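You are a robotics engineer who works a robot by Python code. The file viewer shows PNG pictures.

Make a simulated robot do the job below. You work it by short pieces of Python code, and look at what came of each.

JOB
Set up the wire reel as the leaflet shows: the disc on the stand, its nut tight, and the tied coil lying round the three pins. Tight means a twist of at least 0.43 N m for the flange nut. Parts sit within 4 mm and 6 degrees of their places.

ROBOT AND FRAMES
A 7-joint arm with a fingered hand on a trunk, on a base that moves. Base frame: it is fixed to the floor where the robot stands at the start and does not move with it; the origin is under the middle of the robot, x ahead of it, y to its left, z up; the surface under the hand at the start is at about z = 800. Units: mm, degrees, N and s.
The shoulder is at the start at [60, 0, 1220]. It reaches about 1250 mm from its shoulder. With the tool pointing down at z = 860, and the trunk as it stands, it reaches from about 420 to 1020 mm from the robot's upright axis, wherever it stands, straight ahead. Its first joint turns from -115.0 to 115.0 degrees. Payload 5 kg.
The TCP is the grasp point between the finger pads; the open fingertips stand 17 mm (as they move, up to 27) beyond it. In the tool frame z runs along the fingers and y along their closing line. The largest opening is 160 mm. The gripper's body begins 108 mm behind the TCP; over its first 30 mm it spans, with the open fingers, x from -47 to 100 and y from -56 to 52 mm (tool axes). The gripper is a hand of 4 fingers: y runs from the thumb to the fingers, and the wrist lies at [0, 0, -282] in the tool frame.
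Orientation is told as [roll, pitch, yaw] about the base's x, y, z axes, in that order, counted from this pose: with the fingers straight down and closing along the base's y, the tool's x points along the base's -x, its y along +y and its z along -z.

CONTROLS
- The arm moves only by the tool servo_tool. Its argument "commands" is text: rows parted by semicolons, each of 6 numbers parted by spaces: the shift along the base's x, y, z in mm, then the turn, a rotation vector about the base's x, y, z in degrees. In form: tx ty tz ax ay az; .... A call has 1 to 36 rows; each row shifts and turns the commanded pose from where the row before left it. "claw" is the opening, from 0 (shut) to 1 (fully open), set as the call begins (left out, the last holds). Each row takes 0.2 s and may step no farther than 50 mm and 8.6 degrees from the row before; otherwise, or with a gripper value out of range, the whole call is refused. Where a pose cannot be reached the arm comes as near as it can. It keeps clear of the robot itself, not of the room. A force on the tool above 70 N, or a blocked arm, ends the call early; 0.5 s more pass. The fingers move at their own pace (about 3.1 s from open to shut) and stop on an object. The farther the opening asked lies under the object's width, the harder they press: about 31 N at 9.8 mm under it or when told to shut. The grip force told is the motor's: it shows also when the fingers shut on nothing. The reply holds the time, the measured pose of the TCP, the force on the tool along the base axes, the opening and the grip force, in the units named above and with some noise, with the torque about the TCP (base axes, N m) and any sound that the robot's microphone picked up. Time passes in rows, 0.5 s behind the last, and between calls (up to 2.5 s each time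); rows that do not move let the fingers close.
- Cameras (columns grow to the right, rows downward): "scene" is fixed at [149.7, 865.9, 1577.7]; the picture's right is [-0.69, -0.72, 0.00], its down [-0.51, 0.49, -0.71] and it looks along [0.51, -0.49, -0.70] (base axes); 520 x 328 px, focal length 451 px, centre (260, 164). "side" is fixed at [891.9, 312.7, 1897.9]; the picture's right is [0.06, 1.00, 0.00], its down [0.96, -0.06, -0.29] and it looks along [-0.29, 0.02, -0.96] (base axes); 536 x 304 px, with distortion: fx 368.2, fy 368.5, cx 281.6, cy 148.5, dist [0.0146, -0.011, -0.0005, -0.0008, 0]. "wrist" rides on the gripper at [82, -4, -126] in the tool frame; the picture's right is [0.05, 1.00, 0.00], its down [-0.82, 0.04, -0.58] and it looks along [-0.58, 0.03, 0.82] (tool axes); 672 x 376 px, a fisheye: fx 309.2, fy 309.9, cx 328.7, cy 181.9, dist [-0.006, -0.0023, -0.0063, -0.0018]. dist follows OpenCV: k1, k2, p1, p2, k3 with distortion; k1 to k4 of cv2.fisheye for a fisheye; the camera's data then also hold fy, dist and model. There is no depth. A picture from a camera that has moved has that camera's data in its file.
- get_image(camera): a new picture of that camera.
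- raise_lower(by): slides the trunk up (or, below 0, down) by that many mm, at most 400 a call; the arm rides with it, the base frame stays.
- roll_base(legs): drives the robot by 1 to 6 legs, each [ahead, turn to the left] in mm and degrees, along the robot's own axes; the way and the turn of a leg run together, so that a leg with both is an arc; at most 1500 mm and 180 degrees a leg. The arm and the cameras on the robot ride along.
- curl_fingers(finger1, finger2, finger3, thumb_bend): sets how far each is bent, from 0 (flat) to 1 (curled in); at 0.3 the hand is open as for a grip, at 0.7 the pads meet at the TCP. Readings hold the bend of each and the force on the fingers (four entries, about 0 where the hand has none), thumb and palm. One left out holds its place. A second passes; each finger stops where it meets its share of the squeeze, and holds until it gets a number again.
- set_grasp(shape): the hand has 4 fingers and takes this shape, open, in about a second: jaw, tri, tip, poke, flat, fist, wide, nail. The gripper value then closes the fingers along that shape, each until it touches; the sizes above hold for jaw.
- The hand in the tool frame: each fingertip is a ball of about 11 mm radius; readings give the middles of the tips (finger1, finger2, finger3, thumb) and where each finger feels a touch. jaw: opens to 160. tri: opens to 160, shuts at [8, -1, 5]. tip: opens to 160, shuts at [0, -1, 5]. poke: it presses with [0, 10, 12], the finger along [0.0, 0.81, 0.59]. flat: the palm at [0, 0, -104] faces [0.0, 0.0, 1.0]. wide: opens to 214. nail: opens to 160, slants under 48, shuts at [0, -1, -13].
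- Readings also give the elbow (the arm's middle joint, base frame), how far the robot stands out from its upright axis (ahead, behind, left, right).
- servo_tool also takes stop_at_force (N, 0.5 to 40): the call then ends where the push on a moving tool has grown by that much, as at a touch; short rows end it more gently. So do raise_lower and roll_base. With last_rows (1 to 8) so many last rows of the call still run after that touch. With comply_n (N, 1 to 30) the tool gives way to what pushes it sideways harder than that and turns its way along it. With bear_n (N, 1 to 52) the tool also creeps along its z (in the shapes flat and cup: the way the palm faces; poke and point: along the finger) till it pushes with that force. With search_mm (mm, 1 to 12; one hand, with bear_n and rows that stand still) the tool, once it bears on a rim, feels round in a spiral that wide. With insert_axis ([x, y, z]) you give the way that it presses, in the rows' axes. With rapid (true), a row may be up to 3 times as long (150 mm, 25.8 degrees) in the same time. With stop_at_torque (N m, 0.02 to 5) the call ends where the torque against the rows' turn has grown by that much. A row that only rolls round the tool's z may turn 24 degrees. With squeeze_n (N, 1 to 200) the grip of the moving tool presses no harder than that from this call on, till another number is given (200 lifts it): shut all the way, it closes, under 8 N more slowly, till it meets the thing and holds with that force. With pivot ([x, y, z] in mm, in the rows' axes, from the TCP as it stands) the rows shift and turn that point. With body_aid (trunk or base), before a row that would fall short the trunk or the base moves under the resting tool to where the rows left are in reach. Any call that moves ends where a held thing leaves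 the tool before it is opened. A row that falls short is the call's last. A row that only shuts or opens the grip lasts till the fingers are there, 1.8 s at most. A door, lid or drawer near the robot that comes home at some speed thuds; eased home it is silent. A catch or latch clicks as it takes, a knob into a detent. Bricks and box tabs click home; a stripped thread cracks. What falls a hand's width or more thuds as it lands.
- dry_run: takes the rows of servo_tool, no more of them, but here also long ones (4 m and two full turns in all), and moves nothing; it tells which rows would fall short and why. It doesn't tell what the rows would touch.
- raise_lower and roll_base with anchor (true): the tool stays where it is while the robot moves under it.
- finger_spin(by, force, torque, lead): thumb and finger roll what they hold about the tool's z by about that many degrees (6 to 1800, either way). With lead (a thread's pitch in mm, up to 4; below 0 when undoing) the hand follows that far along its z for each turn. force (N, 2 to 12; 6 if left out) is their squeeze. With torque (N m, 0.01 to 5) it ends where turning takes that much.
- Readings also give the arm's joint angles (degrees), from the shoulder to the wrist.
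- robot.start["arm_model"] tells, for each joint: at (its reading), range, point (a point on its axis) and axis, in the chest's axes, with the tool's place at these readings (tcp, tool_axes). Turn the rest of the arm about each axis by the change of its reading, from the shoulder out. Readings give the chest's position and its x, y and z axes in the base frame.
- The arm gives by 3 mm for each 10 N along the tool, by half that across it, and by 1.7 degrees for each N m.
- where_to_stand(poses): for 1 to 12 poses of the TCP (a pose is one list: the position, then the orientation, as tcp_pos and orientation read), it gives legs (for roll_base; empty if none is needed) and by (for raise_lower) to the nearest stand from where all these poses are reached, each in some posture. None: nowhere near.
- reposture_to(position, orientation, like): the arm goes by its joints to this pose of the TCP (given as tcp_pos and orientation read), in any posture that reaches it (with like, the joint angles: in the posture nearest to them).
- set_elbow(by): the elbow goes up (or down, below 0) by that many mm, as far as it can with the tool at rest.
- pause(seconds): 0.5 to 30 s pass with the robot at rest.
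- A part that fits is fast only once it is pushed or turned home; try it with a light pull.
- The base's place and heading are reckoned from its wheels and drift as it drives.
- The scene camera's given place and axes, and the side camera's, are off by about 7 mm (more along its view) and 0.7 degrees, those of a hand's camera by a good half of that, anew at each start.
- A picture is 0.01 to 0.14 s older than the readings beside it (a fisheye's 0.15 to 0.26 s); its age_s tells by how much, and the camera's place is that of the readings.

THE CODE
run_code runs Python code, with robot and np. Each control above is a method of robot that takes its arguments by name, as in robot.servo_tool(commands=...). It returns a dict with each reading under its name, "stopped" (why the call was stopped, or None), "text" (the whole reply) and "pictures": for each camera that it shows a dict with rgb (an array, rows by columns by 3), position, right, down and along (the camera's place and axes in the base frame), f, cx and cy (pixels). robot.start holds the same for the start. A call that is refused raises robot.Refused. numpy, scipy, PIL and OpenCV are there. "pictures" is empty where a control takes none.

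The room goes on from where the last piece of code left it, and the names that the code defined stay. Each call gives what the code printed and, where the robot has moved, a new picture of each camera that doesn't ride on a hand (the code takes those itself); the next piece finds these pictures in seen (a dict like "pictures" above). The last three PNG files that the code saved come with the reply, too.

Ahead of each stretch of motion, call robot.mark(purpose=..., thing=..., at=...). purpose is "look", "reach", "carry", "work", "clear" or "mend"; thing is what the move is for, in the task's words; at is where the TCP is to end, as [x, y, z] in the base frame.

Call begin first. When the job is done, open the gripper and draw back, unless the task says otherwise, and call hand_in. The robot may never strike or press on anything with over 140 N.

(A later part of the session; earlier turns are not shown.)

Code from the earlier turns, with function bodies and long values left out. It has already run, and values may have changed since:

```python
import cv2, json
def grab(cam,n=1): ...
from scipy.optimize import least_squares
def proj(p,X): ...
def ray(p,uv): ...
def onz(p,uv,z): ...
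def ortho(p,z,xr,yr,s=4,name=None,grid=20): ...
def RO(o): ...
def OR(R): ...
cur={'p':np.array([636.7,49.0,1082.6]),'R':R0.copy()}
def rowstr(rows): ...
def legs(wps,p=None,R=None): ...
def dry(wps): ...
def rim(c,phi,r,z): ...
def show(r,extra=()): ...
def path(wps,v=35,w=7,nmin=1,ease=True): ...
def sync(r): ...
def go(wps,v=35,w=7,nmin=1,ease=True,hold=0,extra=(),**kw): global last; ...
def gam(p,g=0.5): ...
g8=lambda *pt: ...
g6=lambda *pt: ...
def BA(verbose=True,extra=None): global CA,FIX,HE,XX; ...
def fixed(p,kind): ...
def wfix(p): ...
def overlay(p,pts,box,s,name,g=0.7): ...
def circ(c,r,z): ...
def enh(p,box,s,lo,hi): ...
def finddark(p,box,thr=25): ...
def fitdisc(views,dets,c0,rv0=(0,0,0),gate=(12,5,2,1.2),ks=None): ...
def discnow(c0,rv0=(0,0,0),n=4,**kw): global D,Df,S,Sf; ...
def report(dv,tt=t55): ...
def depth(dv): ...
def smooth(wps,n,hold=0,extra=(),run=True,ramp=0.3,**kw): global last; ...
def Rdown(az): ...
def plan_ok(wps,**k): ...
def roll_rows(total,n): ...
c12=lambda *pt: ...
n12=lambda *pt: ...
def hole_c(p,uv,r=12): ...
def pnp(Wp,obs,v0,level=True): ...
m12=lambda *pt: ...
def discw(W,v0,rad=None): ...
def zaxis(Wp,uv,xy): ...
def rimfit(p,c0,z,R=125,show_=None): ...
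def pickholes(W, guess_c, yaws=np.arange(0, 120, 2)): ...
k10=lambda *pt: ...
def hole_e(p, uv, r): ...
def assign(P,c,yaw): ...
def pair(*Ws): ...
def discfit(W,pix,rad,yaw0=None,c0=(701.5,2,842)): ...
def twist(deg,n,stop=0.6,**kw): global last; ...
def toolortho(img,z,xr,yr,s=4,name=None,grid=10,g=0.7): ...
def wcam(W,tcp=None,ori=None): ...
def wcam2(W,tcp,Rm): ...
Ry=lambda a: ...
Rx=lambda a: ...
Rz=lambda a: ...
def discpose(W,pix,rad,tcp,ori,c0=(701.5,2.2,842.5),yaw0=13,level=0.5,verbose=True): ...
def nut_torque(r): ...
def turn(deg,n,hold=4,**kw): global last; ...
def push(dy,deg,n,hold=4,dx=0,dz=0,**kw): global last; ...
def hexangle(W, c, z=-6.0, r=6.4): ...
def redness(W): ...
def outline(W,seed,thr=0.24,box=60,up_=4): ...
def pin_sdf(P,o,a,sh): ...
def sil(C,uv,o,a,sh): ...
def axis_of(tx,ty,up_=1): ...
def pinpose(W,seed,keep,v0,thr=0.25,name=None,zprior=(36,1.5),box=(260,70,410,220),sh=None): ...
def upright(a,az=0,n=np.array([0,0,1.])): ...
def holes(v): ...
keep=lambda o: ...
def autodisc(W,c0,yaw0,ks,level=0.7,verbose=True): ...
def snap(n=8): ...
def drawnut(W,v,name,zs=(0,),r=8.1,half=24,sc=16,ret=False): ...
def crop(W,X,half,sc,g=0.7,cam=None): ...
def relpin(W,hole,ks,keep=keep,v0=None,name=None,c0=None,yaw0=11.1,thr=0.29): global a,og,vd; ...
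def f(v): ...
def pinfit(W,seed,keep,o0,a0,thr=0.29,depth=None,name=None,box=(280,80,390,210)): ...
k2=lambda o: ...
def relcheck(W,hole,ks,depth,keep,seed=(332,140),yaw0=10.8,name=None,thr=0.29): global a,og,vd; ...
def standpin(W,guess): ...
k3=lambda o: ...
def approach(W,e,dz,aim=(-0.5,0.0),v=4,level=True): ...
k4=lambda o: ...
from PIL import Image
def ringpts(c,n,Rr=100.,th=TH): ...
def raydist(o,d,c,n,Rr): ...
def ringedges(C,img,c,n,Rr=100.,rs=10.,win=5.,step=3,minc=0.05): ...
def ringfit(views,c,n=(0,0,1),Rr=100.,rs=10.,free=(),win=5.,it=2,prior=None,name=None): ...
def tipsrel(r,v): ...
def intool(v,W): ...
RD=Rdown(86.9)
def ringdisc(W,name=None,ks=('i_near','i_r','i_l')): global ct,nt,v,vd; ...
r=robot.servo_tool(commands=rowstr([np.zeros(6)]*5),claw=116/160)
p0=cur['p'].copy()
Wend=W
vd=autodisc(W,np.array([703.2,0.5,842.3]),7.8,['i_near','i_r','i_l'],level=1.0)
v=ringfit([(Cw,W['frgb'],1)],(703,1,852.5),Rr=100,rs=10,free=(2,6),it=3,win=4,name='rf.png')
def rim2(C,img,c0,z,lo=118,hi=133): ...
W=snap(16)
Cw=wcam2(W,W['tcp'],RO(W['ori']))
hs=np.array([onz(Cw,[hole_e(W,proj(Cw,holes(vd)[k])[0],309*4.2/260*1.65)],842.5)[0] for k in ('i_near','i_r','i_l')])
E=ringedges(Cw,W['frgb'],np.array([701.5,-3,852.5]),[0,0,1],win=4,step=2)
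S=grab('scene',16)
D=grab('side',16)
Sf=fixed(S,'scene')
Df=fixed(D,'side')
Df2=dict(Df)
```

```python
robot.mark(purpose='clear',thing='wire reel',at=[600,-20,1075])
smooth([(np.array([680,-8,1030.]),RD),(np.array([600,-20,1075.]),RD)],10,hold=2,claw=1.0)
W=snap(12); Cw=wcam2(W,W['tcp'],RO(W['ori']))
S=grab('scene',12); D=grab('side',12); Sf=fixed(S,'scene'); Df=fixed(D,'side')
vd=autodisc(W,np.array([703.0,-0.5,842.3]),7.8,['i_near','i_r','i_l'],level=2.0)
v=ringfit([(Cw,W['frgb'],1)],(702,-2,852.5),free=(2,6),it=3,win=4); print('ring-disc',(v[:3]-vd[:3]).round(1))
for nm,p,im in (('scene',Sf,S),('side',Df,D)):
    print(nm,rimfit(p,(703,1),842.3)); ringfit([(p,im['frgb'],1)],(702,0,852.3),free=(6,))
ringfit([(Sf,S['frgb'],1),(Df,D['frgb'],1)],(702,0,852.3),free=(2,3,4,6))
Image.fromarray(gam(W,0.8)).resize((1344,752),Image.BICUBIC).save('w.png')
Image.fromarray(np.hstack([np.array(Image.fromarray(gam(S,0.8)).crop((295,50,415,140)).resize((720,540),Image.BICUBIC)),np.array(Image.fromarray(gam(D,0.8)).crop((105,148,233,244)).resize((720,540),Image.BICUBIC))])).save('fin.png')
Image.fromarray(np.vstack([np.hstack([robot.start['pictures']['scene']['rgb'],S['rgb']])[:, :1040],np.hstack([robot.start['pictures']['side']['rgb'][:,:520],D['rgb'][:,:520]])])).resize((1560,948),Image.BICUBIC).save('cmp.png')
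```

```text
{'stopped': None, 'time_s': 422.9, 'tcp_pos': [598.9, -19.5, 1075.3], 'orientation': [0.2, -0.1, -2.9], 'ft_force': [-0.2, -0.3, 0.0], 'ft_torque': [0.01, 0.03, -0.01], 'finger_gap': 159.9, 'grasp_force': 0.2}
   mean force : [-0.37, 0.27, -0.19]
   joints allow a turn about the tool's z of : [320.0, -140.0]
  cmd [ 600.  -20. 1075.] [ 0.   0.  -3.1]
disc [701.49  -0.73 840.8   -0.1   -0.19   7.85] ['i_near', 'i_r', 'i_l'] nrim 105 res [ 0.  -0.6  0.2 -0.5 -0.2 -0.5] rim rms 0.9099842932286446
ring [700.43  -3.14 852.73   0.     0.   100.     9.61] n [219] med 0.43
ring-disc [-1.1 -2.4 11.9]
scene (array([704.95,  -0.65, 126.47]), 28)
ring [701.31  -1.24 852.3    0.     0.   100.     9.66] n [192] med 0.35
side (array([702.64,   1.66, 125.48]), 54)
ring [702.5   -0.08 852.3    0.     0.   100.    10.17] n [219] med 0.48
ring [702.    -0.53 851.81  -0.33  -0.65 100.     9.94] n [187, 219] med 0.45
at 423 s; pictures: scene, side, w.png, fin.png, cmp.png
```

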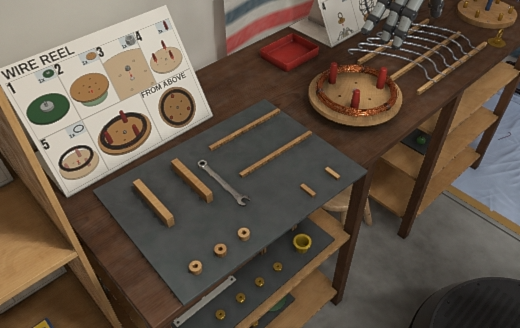

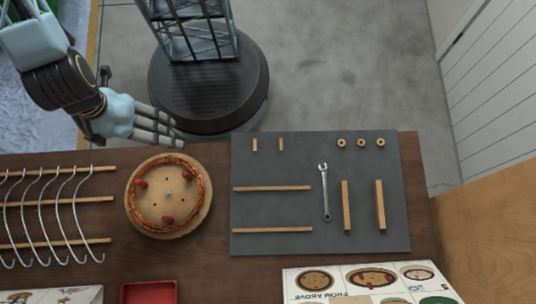

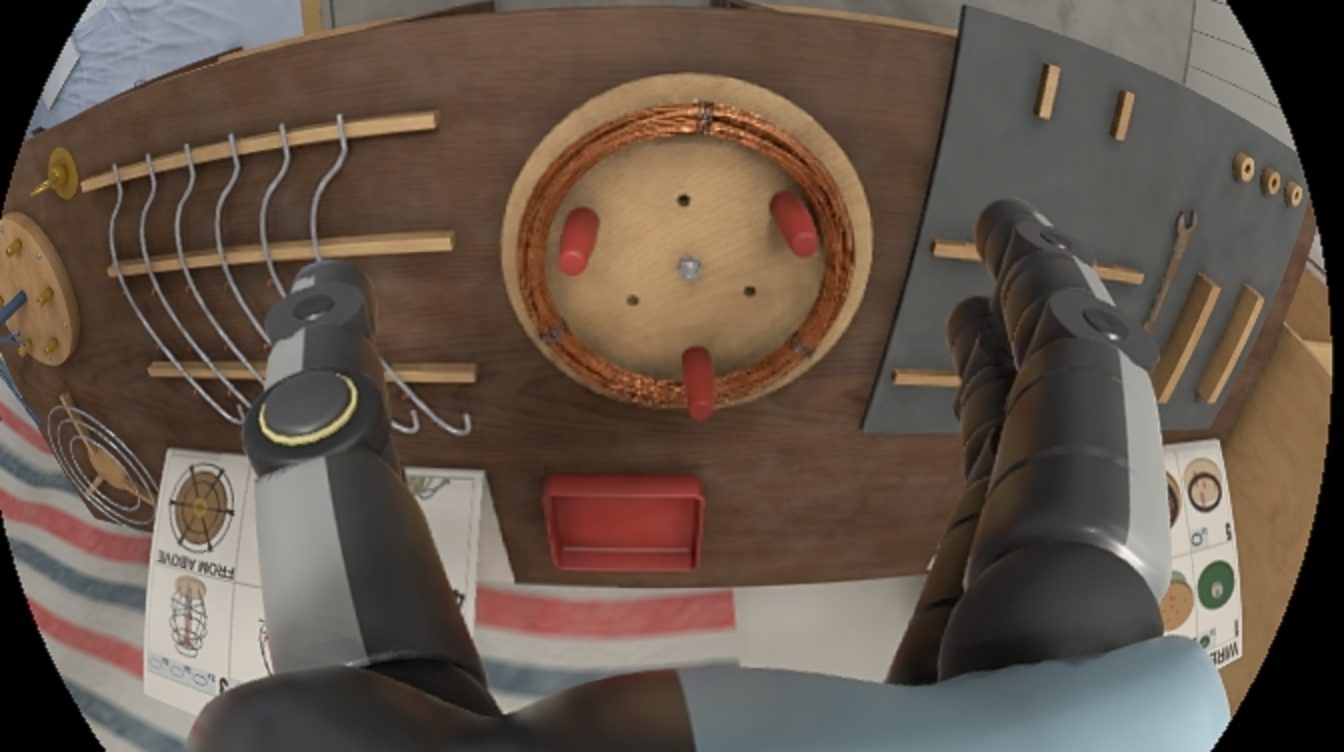

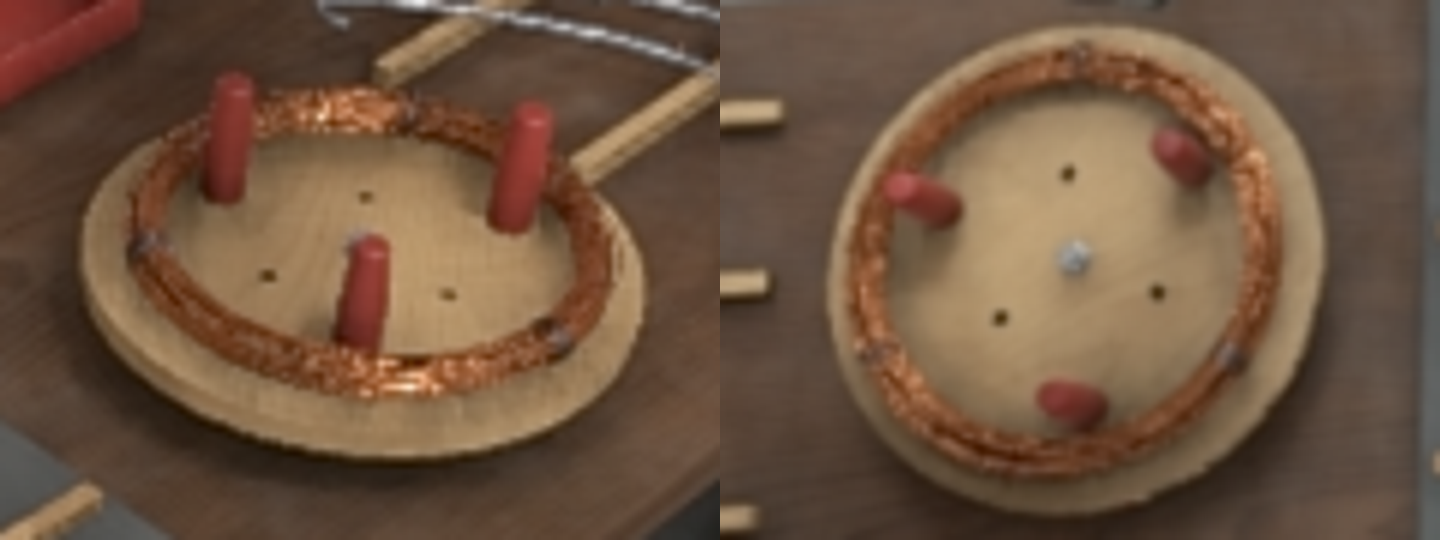

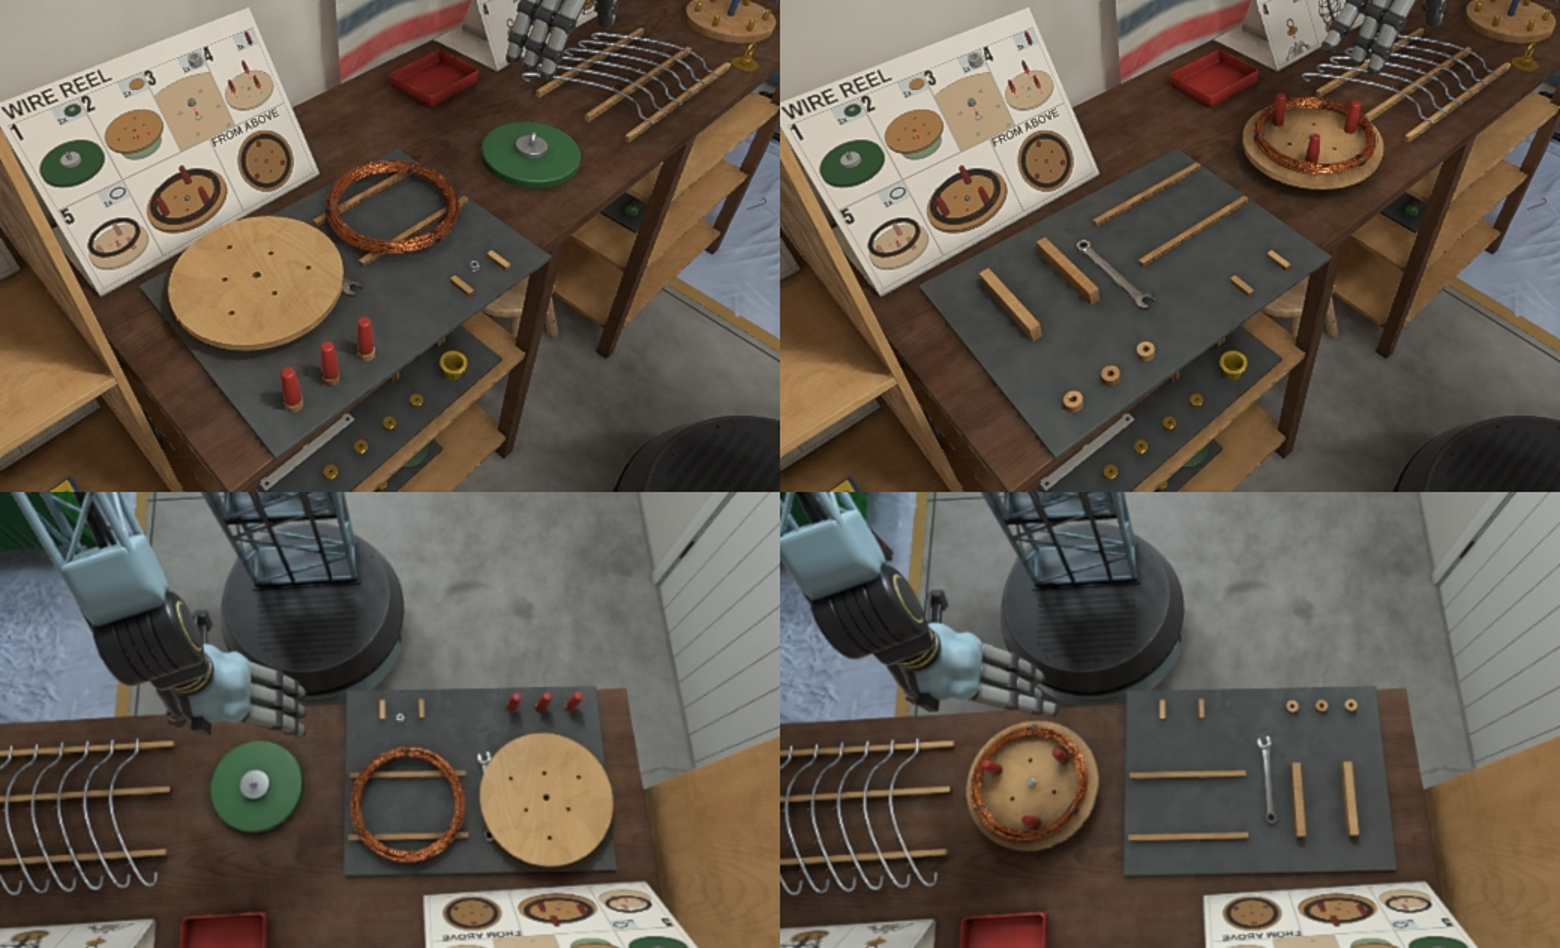

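```python
for Wx,c0 in ((Wend,(702.86,-1.13,842.5)),(W,(701.5,-0.7,841.0))):
    Cw=wcam2(Wx,Wx['tcp'],RO(Wx['ori'])); vq=autodisc(Wx,np.array(c0),7.85,['i_near','i_r','i_l'],level=1.0,verbose=False)
    im=np.array(Image.fromarray(gam(Wx,0.8)).resize((2016,1128),Image.BICUBIC))
    for k in ('o_far','o_l','o_r'):
        h=holes(vq)[k]; th=np.radians(np.arange(0,360,10))
        for z,rr in ((60.08,7.58),(0,7.6)):
            for q in proj(Cw,h+np.stack([rr*np.cos(th),rr*np.sin(th),np.full(len(th),z)],1)): cv2.circle(im,tuple(int(x) for x in (q+0.5)*3),1,(0,255,0) if z else (0,200,255),-1)
    if Wx is Wend: Image.fromarray(im[0:620,560:1440]).resize((1320,930)).save('p1.png')
    else: Image.fromarray(im[200:680,760:1320]).resize((1120,960)).save('p2.png')
```

```text
at 423 s; pictures: p1.png, p2.png
```

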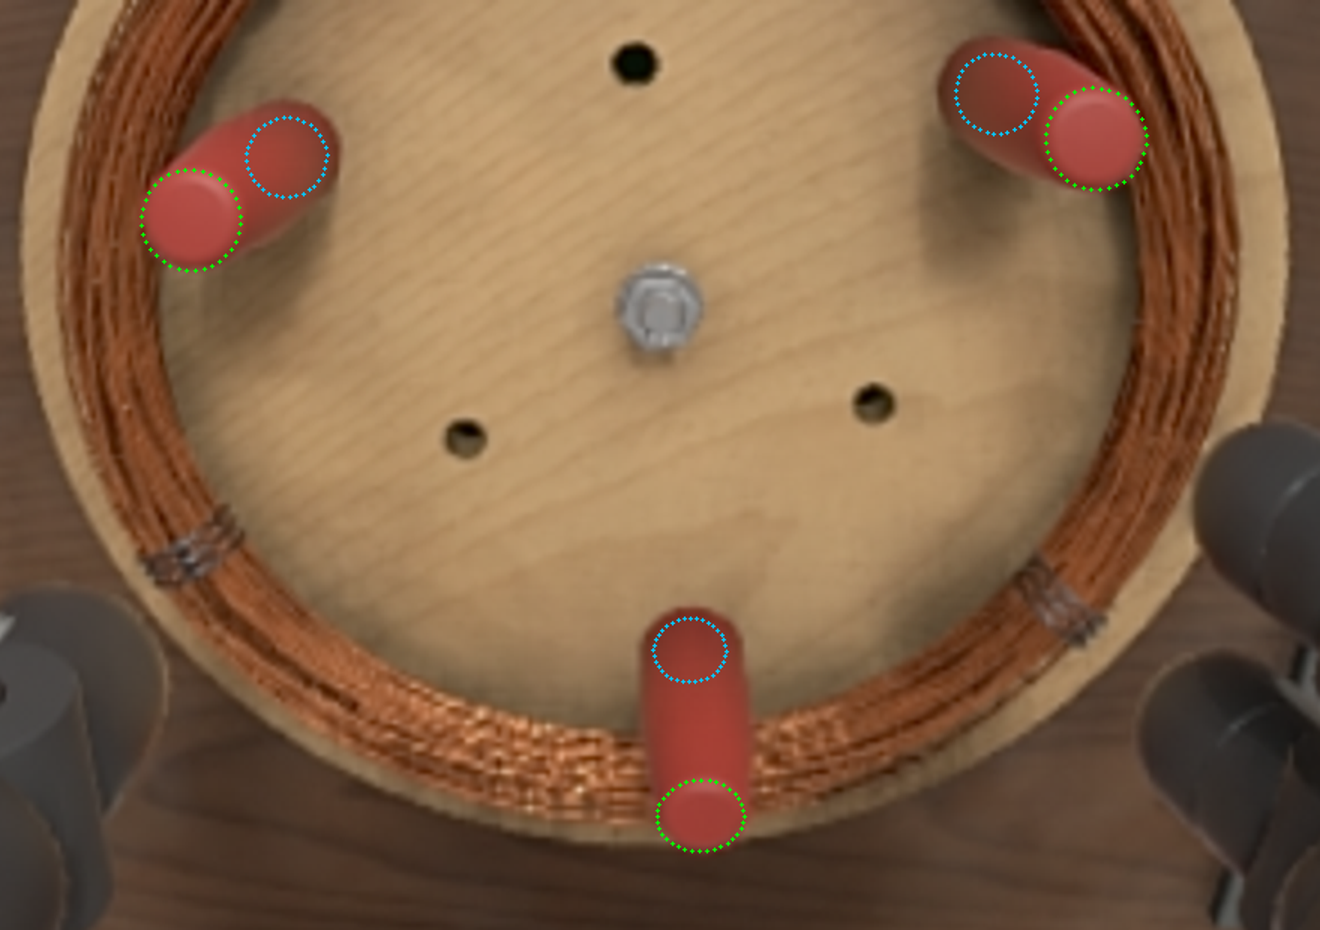

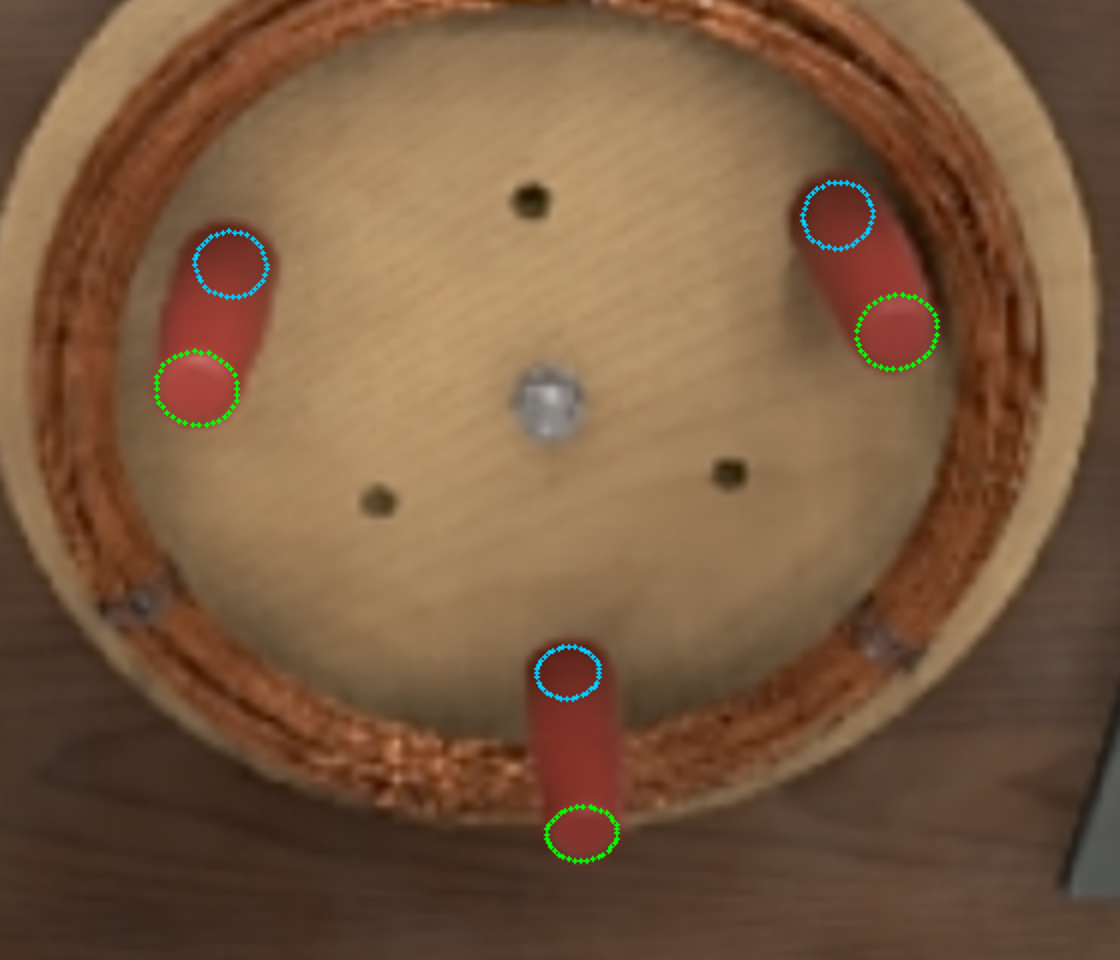

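Request:
hand_in()

```text
Handed in.
```

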